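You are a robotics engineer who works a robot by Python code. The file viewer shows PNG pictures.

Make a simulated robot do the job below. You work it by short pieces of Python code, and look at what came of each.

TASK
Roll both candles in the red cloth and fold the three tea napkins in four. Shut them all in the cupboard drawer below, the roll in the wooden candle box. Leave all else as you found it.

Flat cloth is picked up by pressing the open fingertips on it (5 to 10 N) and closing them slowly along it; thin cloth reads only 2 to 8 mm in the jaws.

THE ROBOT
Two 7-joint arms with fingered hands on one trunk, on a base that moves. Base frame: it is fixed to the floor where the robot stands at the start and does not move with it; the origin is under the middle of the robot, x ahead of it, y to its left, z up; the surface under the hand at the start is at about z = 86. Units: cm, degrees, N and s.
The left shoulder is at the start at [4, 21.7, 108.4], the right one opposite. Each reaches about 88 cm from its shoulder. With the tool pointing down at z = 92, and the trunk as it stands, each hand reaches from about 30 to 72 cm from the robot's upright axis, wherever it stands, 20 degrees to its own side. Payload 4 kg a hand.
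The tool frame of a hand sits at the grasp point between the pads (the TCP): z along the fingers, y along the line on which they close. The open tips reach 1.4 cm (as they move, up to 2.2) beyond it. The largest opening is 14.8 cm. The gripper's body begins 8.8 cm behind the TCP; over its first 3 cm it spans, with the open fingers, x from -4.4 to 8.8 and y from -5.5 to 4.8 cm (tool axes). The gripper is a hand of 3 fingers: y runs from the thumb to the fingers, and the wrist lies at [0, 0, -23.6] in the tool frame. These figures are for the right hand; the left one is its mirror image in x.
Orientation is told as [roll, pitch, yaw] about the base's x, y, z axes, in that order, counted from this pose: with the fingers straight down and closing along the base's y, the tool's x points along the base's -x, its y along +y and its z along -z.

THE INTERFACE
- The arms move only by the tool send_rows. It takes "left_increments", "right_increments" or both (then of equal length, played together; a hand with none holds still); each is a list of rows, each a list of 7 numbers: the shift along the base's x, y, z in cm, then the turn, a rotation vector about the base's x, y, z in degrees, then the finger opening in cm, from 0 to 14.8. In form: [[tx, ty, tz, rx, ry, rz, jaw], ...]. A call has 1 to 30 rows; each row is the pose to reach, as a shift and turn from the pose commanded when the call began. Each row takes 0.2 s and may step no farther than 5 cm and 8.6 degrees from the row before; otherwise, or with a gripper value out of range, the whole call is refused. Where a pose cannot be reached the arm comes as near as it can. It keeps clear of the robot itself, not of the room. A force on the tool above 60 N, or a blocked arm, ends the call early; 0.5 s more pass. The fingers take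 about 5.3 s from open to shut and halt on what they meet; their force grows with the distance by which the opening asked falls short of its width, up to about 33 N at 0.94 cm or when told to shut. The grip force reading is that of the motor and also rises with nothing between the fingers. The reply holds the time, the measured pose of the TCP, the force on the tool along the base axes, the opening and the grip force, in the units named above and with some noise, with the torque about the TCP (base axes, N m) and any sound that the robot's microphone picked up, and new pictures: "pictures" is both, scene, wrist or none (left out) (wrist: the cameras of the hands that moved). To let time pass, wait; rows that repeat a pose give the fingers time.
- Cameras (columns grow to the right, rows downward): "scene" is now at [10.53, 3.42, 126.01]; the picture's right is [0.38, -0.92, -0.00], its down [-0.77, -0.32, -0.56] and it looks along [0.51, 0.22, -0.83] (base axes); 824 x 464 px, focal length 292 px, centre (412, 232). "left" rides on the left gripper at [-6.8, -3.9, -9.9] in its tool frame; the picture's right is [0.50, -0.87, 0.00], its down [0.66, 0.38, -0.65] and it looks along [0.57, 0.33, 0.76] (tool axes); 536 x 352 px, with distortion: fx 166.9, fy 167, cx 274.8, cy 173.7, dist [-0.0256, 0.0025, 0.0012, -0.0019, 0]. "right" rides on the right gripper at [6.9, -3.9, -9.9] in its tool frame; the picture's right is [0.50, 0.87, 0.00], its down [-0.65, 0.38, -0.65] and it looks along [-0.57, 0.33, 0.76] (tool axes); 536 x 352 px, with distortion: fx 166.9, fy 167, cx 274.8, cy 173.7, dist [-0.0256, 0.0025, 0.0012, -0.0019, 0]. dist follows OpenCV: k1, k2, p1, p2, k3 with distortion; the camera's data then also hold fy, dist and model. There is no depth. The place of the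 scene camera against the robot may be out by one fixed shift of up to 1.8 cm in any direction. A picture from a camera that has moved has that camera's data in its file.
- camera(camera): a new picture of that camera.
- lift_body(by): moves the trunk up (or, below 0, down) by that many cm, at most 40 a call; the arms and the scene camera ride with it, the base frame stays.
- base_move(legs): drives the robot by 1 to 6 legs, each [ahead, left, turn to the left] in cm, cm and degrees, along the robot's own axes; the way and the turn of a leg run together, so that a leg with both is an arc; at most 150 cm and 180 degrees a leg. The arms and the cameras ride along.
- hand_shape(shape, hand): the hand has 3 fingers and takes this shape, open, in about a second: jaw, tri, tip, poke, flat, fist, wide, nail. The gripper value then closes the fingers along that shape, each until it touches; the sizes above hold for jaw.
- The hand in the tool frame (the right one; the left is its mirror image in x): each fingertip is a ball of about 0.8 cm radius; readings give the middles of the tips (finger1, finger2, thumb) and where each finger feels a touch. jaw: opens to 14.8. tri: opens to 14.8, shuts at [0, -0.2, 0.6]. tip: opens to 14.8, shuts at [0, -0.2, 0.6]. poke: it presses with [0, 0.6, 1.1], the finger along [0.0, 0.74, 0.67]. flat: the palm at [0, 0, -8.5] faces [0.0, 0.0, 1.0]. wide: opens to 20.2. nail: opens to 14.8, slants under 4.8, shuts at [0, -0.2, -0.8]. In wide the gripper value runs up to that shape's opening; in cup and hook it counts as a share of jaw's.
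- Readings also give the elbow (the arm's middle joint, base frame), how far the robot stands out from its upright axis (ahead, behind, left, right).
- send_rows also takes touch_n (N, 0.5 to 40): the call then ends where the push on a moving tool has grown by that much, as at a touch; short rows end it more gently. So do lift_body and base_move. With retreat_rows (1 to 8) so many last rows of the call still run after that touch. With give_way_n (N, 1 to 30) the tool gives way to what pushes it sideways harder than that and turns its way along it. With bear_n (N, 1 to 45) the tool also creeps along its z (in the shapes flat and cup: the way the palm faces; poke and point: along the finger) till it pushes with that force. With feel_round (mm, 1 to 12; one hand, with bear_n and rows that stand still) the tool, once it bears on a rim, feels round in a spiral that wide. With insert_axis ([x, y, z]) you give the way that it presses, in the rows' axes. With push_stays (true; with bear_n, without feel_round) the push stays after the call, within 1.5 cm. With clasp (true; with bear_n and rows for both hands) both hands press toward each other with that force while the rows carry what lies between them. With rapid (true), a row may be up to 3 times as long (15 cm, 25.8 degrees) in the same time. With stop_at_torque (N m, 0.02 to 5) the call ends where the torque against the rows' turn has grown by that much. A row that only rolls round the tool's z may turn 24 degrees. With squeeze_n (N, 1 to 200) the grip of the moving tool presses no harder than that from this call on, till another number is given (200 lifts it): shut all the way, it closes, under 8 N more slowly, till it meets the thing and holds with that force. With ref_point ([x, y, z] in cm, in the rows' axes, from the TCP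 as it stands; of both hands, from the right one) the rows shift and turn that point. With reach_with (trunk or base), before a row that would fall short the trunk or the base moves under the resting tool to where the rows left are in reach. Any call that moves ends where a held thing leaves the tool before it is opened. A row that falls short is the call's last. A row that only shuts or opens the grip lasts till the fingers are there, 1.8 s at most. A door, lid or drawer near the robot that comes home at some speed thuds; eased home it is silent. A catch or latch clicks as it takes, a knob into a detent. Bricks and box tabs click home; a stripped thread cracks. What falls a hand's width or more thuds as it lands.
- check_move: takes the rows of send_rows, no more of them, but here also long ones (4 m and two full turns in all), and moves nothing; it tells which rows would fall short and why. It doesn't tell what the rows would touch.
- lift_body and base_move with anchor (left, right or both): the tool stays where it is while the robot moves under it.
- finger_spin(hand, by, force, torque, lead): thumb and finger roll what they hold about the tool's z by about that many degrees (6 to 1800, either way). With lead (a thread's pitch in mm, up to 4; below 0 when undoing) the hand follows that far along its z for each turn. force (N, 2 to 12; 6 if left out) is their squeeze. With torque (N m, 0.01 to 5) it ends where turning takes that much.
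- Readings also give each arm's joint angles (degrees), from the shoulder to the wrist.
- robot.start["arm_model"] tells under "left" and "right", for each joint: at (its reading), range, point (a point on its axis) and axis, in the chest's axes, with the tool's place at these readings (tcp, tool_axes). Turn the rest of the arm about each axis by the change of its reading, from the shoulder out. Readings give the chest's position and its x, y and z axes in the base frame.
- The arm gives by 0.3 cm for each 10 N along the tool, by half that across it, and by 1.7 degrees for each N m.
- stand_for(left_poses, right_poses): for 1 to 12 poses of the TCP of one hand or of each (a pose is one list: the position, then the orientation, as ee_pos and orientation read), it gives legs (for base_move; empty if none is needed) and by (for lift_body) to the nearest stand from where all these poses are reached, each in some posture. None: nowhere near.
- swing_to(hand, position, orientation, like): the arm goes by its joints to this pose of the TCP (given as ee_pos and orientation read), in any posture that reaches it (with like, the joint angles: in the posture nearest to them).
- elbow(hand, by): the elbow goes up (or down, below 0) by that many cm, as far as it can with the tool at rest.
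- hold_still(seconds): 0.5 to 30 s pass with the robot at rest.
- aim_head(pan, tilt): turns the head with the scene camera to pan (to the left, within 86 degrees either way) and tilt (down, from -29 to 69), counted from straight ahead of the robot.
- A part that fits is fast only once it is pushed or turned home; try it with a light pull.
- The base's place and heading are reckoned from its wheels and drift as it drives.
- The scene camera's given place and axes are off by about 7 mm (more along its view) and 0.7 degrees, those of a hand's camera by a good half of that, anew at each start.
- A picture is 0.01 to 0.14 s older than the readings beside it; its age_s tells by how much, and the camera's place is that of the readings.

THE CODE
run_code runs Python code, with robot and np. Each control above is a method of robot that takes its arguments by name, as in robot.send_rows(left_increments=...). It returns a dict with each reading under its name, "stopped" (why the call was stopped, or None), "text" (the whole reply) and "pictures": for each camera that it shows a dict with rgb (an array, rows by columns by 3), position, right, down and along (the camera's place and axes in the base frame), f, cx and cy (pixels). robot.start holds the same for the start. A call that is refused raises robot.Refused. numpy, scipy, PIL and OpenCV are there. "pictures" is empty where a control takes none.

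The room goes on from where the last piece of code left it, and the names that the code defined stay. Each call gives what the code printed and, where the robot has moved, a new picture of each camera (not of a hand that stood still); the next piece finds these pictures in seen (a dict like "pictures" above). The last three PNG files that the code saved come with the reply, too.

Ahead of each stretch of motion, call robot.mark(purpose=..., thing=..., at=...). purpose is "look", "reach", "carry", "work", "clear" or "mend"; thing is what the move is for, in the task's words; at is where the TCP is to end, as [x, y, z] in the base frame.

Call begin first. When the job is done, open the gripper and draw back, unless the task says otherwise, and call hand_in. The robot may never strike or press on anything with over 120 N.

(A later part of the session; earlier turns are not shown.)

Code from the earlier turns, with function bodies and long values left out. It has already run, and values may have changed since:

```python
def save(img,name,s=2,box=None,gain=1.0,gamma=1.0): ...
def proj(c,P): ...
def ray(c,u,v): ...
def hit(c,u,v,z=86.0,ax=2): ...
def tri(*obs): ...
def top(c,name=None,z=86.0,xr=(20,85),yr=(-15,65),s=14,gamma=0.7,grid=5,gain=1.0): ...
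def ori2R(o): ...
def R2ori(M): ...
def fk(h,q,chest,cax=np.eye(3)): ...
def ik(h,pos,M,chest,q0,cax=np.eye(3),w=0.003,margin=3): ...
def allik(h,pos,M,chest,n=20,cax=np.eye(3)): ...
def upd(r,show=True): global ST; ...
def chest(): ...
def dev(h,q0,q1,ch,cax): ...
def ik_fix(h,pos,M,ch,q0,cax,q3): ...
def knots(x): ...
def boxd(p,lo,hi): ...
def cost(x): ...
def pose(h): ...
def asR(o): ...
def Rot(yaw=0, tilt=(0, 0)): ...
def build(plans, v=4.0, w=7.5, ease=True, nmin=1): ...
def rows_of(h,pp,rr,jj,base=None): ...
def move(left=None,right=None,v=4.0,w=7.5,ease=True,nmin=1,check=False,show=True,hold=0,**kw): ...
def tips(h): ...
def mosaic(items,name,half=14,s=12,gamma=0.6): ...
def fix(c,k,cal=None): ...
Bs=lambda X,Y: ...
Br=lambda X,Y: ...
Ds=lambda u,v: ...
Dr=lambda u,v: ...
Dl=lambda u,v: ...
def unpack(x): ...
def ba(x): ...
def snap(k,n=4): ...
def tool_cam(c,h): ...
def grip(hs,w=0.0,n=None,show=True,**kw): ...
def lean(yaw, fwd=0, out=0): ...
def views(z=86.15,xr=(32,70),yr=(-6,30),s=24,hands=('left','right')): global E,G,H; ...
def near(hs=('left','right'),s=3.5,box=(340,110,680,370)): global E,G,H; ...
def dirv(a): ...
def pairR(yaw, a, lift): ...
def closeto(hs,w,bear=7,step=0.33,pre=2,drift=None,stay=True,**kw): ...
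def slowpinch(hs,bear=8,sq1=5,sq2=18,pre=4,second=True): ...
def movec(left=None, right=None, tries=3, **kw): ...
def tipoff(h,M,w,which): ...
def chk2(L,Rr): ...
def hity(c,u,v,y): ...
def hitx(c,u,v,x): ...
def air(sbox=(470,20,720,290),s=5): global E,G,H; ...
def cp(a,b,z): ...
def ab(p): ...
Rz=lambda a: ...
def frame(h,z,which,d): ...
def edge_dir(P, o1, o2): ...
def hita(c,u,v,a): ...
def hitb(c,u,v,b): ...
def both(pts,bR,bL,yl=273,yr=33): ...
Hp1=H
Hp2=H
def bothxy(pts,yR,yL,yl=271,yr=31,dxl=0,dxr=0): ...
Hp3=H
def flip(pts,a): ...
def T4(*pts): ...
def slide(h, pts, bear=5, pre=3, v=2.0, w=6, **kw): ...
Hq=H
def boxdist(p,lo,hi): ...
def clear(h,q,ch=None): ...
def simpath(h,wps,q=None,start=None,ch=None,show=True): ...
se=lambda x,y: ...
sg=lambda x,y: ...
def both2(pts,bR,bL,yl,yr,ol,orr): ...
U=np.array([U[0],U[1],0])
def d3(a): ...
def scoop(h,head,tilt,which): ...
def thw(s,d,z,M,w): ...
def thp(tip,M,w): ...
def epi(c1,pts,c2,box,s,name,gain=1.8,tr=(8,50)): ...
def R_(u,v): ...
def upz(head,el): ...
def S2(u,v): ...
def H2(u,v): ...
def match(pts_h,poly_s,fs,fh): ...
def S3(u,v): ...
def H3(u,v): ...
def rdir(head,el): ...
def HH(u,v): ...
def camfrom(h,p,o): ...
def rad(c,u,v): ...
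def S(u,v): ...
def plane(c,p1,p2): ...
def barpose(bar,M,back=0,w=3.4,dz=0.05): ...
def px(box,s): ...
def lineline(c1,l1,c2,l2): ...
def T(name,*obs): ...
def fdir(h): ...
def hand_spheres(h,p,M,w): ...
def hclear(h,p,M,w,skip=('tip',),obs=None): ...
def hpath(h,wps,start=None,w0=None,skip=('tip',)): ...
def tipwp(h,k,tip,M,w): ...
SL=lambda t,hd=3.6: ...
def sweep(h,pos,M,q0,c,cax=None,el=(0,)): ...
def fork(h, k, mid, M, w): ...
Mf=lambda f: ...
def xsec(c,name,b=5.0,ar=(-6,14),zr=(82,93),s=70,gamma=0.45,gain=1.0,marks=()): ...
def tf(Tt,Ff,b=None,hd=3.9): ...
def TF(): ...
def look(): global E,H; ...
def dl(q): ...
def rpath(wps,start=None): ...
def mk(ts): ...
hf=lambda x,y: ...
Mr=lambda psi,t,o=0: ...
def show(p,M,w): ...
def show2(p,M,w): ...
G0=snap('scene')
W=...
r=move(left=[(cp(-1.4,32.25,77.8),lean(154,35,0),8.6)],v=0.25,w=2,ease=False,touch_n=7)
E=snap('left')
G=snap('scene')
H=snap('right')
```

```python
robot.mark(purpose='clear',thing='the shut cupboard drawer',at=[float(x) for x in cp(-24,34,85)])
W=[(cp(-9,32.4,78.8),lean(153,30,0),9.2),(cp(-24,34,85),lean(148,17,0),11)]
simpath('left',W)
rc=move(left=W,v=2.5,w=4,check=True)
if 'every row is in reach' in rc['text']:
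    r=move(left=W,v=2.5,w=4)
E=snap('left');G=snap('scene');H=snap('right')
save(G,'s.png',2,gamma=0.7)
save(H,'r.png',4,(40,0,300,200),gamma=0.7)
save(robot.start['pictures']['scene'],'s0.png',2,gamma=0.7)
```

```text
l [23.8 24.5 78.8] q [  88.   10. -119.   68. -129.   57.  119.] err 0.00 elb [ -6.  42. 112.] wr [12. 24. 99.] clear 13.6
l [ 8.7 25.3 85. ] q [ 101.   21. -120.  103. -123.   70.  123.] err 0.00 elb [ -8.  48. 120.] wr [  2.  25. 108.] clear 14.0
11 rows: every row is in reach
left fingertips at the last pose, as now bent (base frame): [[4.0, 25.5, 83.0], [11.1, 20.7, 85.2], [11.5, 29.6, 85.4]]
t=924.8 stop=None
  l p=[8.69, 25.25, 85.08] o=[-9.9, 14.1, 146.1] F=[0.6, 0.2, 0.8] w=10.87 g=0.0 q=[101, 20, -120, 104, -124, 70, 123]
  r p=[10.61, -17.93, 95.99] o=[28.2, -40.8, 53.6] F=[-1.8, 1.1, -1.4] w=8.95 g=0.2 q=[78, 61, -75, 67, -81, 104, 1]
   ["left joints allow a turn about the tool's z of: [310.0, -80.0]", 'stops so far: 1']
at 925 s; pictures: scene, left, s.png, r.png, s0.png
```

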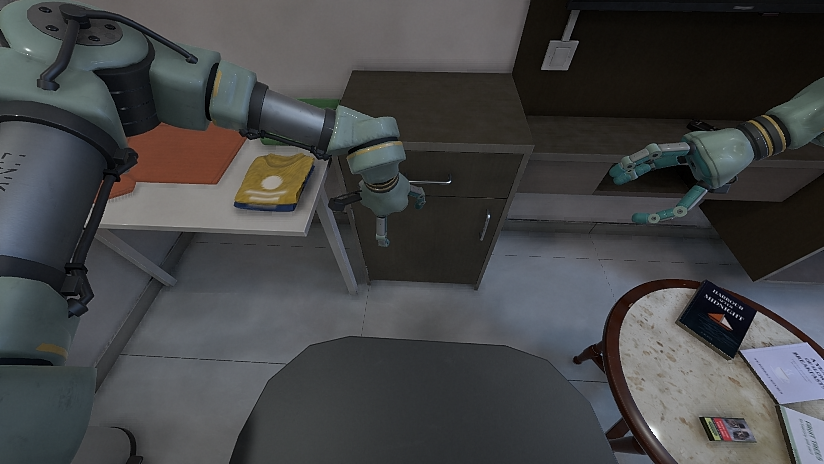

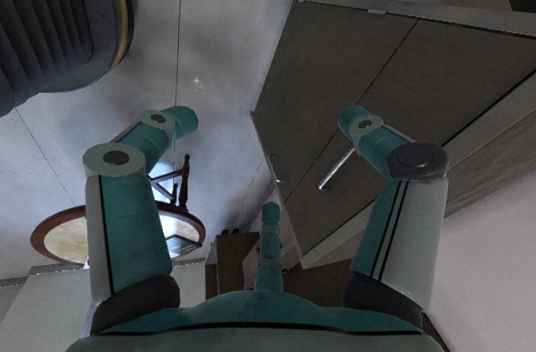

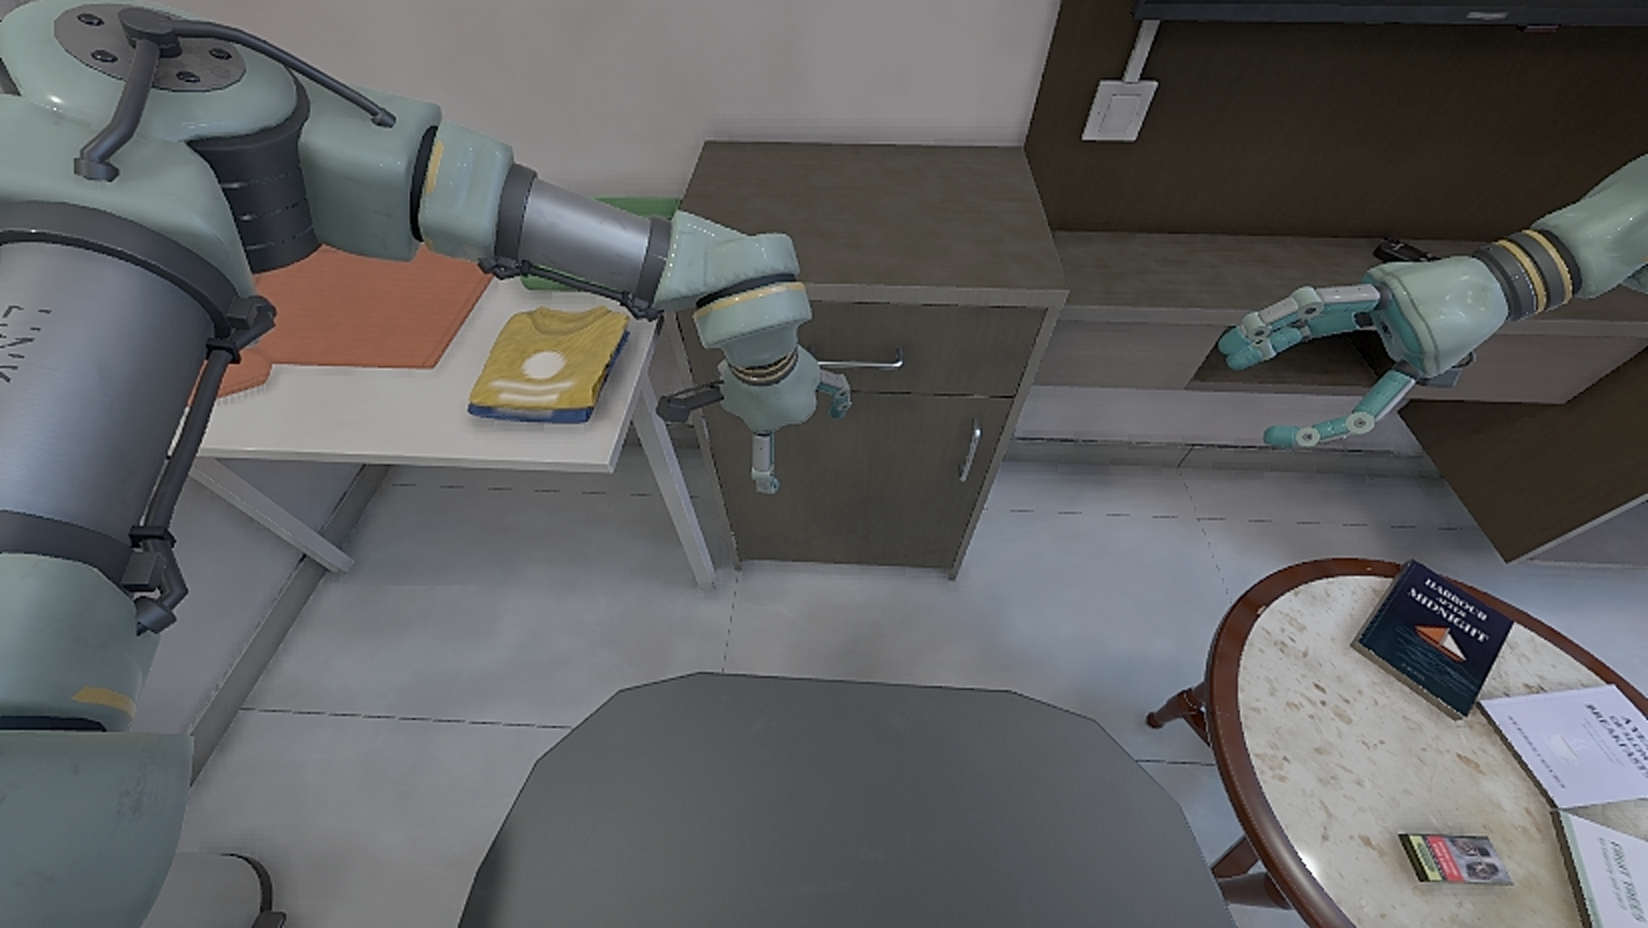

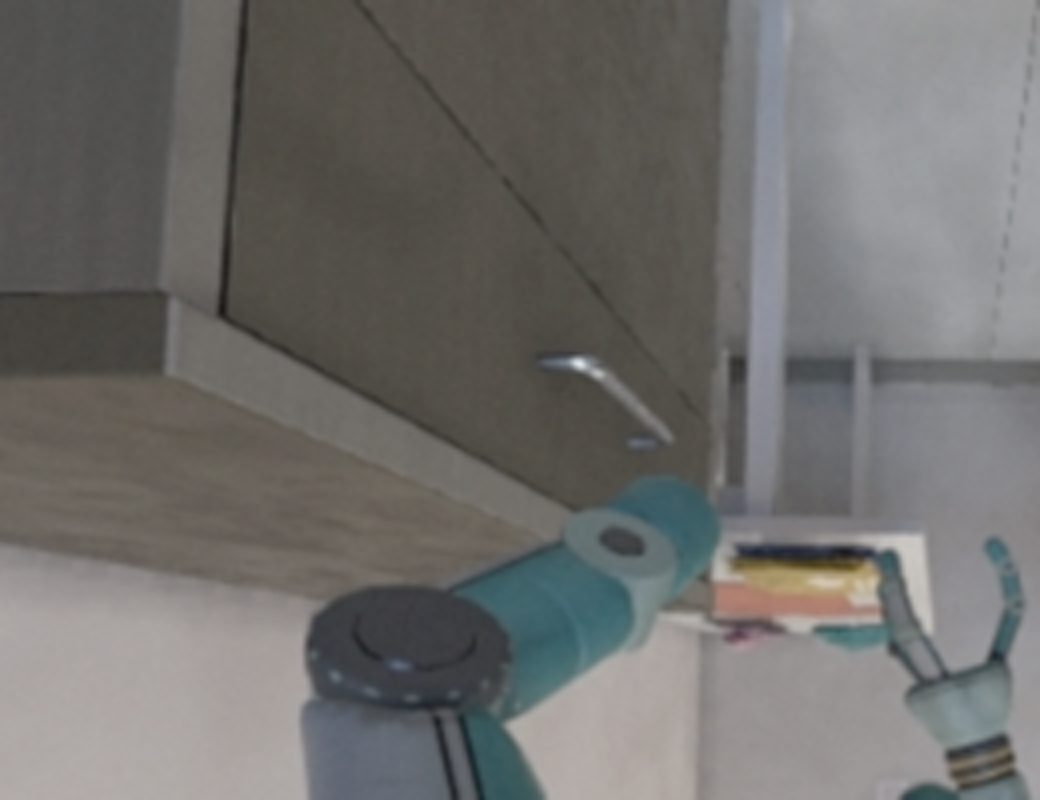

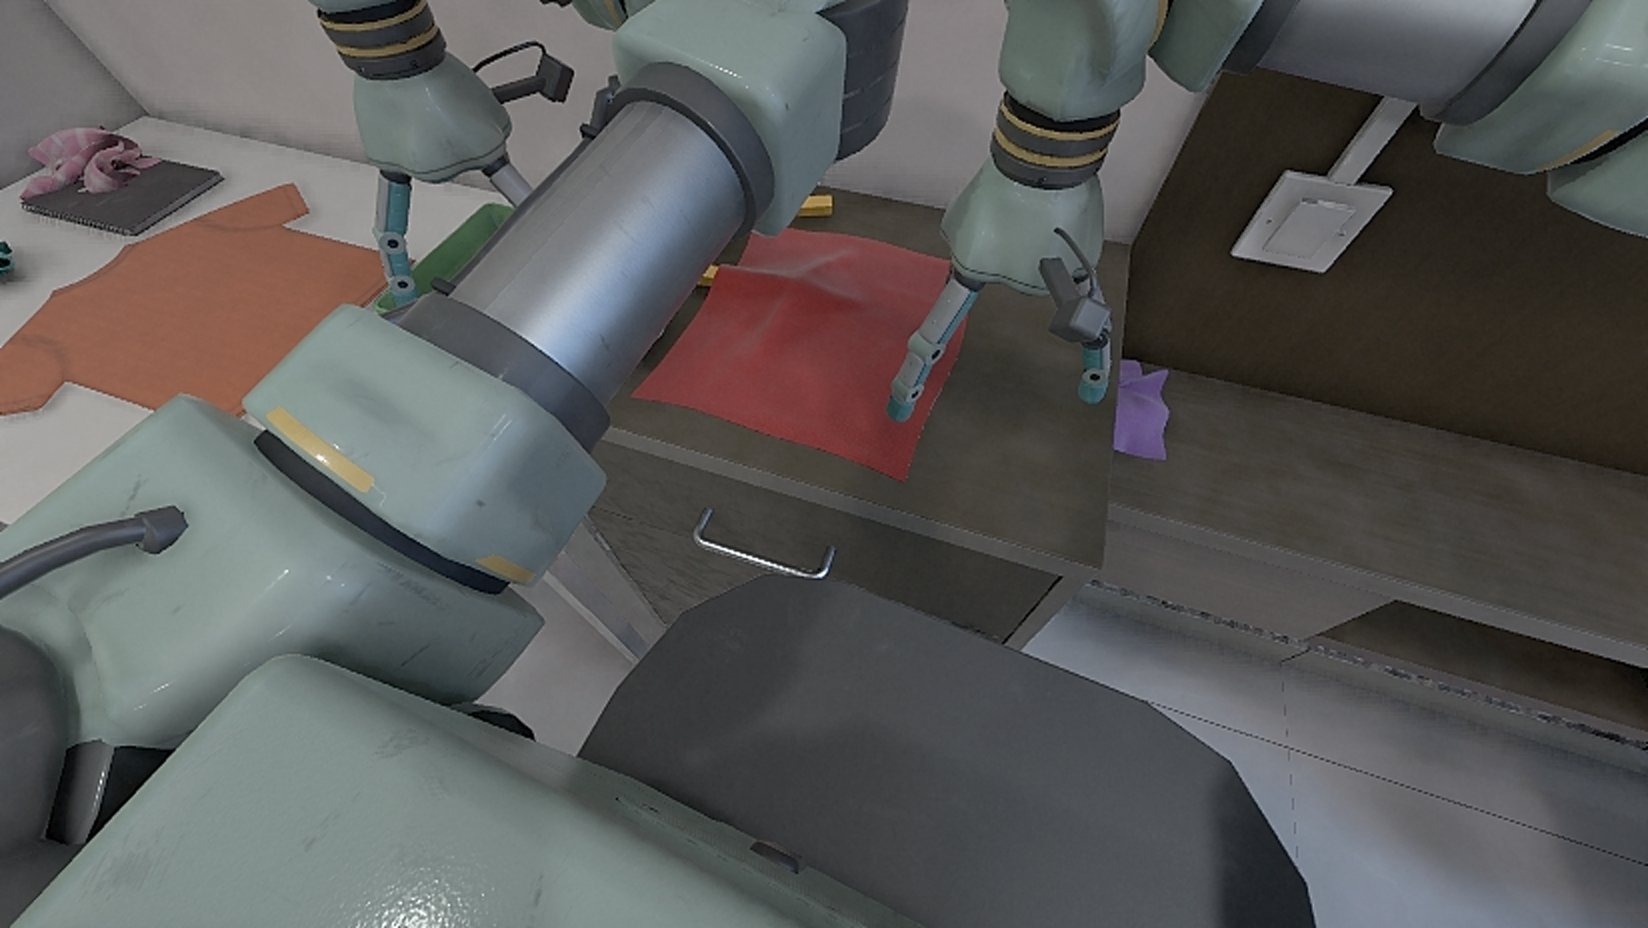

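```python
S0=robot.start['pictures']['scene']
for z in (40,45,50,55,60):
    P=hit(S0,1160/2,415/2,z); print(z,ab(P),np.round(proj(G,P),0),np.round(proj(G0,P),0),np.round(proj(H,P),0))
# bench front edge height from two views
for z in (40,45,50,55,60): print(z,ab(hit(S0,1400/2,585/2,z)),ab(hit(G,1150/2,309/2,z)))
save(H,'r.png',2,gamma=0.6)
pics=[(k,v) for k,v in globals().items() if isinstance(v,dict) and 'rgb' in v and 'position' in v]
print([(k,np.round(v['position'],0).tolist(),v['rgb'].shape[1]) for k,v in pics if v['rgb'].shape[1]==824])
```

```text
40 [ 62.31 -24.5   40.  ] [531. 149.] [539. 175.] [nan nan]
45 [ 57.32 -22.37  45.  ] [531. 147.] [540. 174.] [-2.63711956e+11 -1.70885956e+11]
50 [ 52.34 -20.24  50.  ] [532. 144.] [541. 173.] [-21998804. -13696744.]
55 [ 47.35 -18.12  55.  ] [533. 141.] [542. 171.] [-712966. -423284.]
60 [ 42.37 -16.    60.  ] [533. 138.] [544. 170.] [-70481. -39458.]
40 [ 39.3  -60.72  40.  ] [ 59.31 -45.63  40.  ]
45 [ 35.65 -56.49  45.  ] [ 52.64 -41.78  45.  ]
50 [ 32.01 -52.26  50.  ] [ 45.98 -37.94  50.  ]
55 [ 28.36 -48.03  55.  ] [ 39.33 -34.09  55.  ]
60 [ 24.71 -43.8   60.  ] [ 32.66 -30.24  60.  ]
[('G', [-31.0, 15.0, 133.0], 824), ('Gp', [-14.0, 16.0, 133.0], 824), ('G0', [-12.0, 16.0, 133.0], 824), ('Ga', [-21.0, 16.0, 133.0], 824), ('S0', [11.0, 3.0, 126.0], 824)]
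at 925 s; pictures: r.png
```

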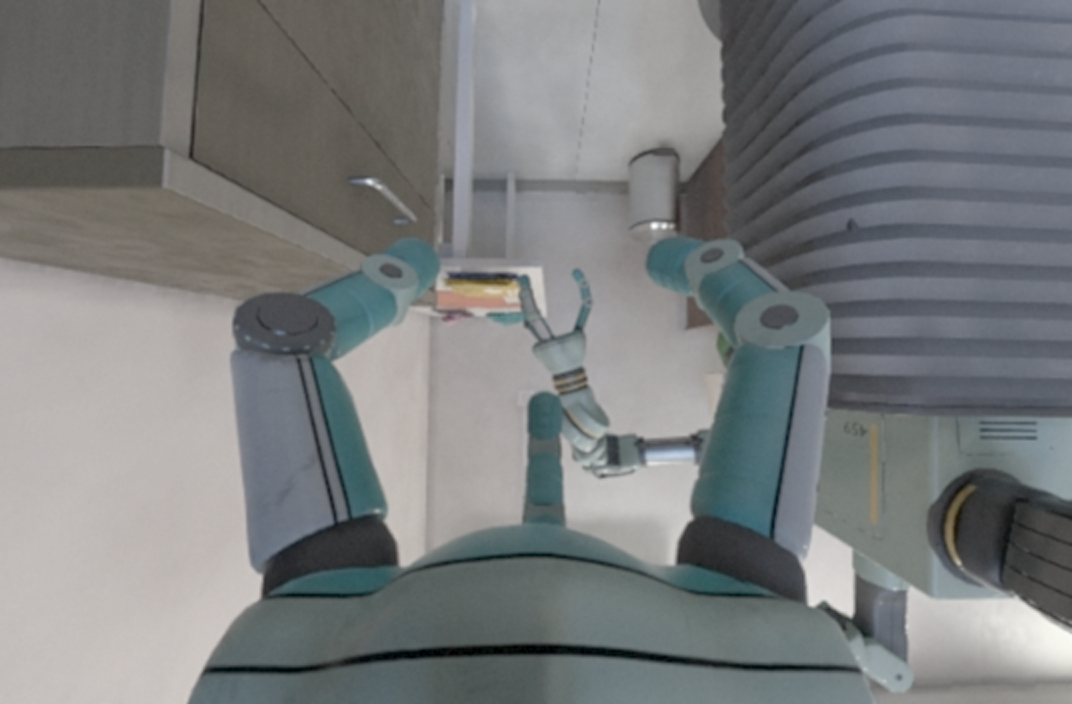

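```python
for z in (65,68,70,72,75):
    P=hit(S0,1165/2,415/2,z); print(z,ab(P),np.round(proj(G,P),0),np.round(proj(G0,P),0),'edge',ab(hit(S0,1400/2,585/2,z)),ab(hit(G,1150/2,309/2,z)))
import os,time
print([(f,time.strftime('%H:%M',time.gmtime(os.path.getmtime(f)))) for f in sorted(os.listdir('.'),key=os.path.getmtime)])
print([(k,np.round(v['position'],0).tolist()) for k,v in pics])
save(G0,'s.png',6,(490,110,620,220),gamma=0.7)
```

```text
65 [ 37.61 -14.5   65.  ] [536. 134.] [547. 168.] edge [ 21.06 -39.57  65.  ] [ 26.01 -26.39  65.  ]
68 [ 34.61 -13.19  68.  ] [536. 132.] [548. 166.] edge [ 18.88 -37.03  68.  ] [ 22.01 -24.09  68.  ]
70 [ 32.6  -12.33  70.  ] [537. 130.] [549. 166.] edge [ 17.42 -35.34  70.  ] [ 19.34 -22.54  70.  ]
72 [ 30.6  -11.46  72.  ] [537. 129.] [550. 165.] edge [ 15.96 -33.64  72.  ] [ 16.68 -21.    72.  ]
75 [ 27.6  -10.15  75.  ] [538. 126.] [551. 163.] edge [ 13.78 -31.11  75.  ] [ 12.69 -18.7   75.  ]
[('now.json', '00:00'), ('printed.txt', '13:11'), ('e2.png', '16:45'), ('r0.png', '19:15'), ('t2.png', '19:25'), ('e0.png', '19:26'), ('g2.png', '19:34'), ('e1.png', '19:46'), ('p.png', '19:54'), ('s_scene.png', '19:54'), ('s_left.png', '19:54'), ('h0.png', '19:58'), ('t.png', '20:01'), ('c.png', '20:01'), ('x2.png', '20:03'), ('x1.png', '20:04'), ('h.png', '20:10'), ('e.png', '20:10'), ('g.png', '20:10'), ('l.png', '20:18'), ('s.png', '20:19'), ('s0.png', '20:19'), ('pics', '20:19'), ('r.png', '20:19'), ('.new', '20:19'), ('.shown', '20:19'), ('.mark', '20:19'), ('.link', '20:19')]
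[('E', [3.0, 32.0, 94.0]), ('ct', [-7.0, -4.0, -10.0]), ('G', [-31.0, 15.0, 133.0]), ('H', [11.0, -31.0, 97.0]), ('Hp1', [49.0, -20.0, 104.0]), ('Hp2', [52.0, -22.0, 103.0]), ('Hp3', [32.0, -21.0, 94.0]), ('H0', [35.0, -29.0, 92.0]), ('Hq', [54.0, -24.0, 86.0]), ('E0', [13.0, 31.0, 97.0]), ('Gp', [-14.0, 16.0, 133.0]), ('G0', [-12.0, 16.0, 133.0]), ('E1', [22.0, 32.0, 90.0]), ('camL', [-6.0, -4.0, -10.0]), ('Ha', [30.0, 0.0, 108.0]), ('Ga', [-21.0, 16.0, 133.0]), ('Ea', [10.0, 35.0, 100.0]), ('S0', [11.0, 3.0, 126.0]), ('E2', [15.0, 19.0, 83.0])]
at 925 s; pictures: s.png
```

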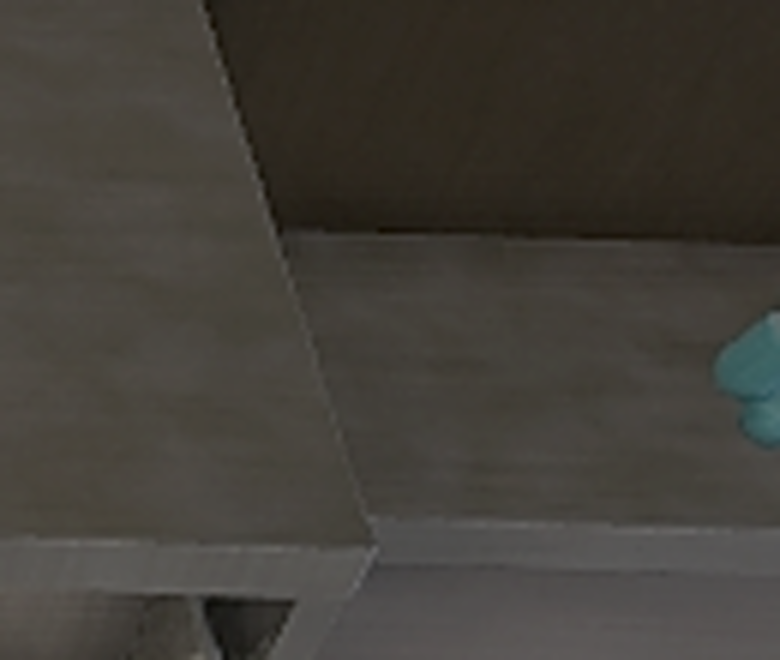

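```python
save(np.vstack([np.hstack([Hp1['rgb'],Hp2['rgb']]),np.hstack([Hq['rgb'],Hp3['rgb']])]),'t.png',1.5,gamma=0.7)
```

```text
at 925 s; pictures: t.png
```

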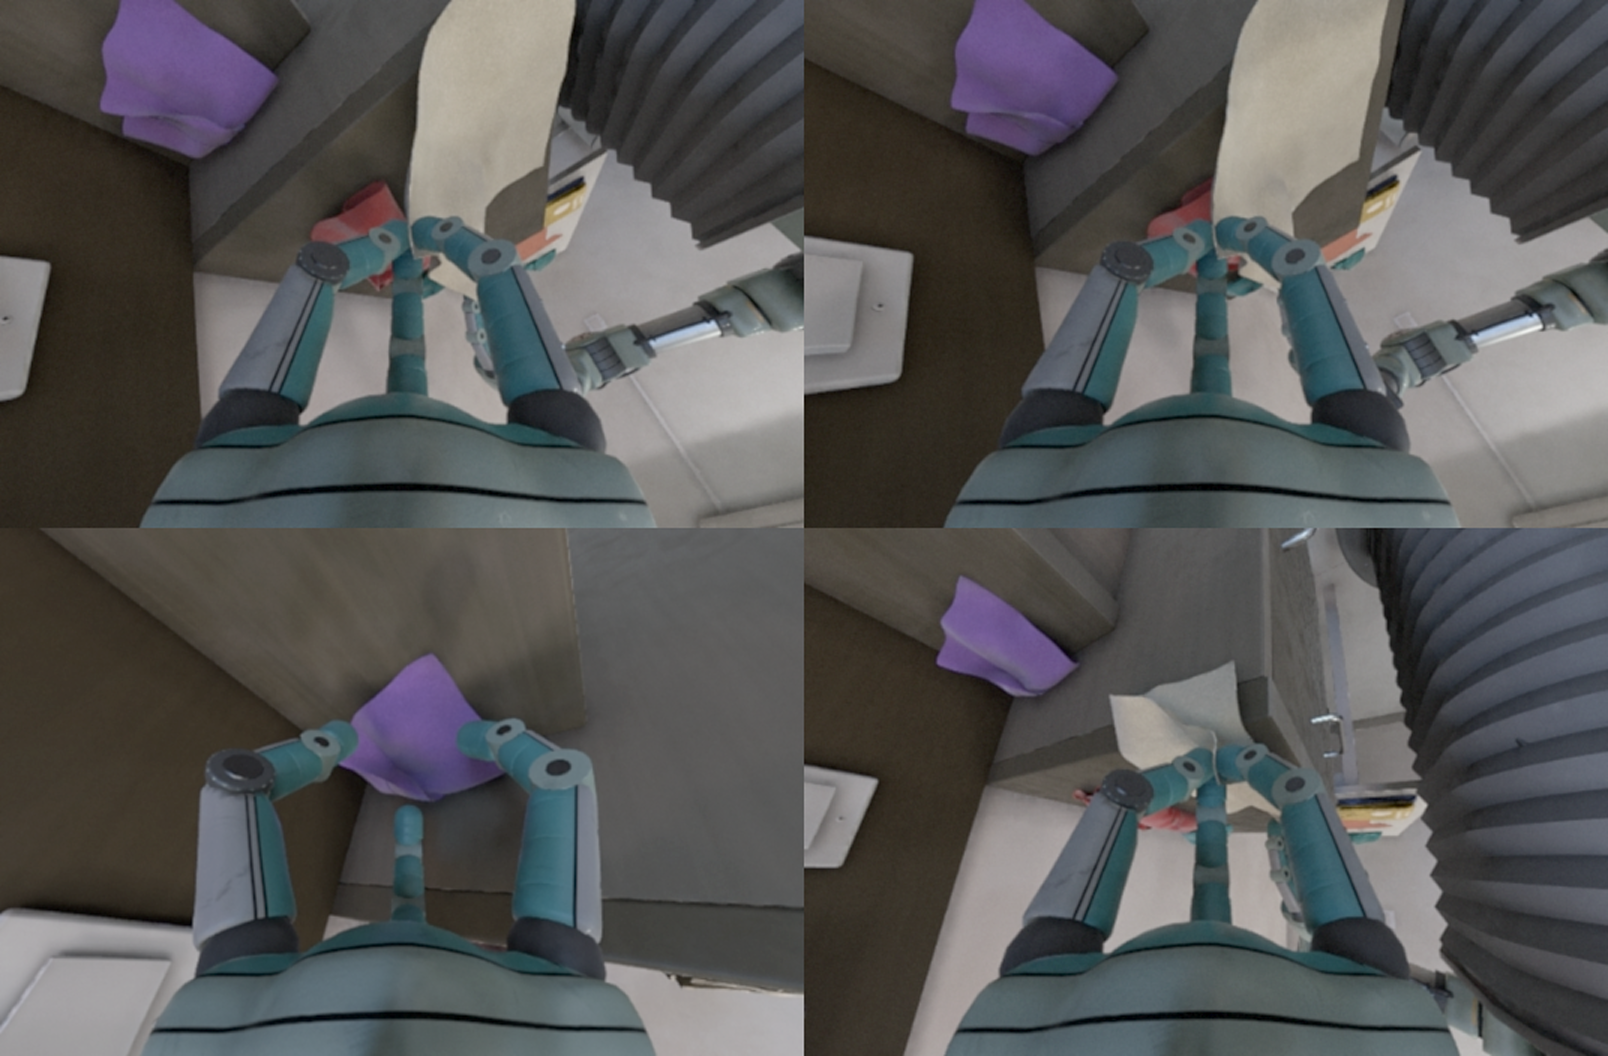

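Request:
hand_in()

```text
Handed in.
```

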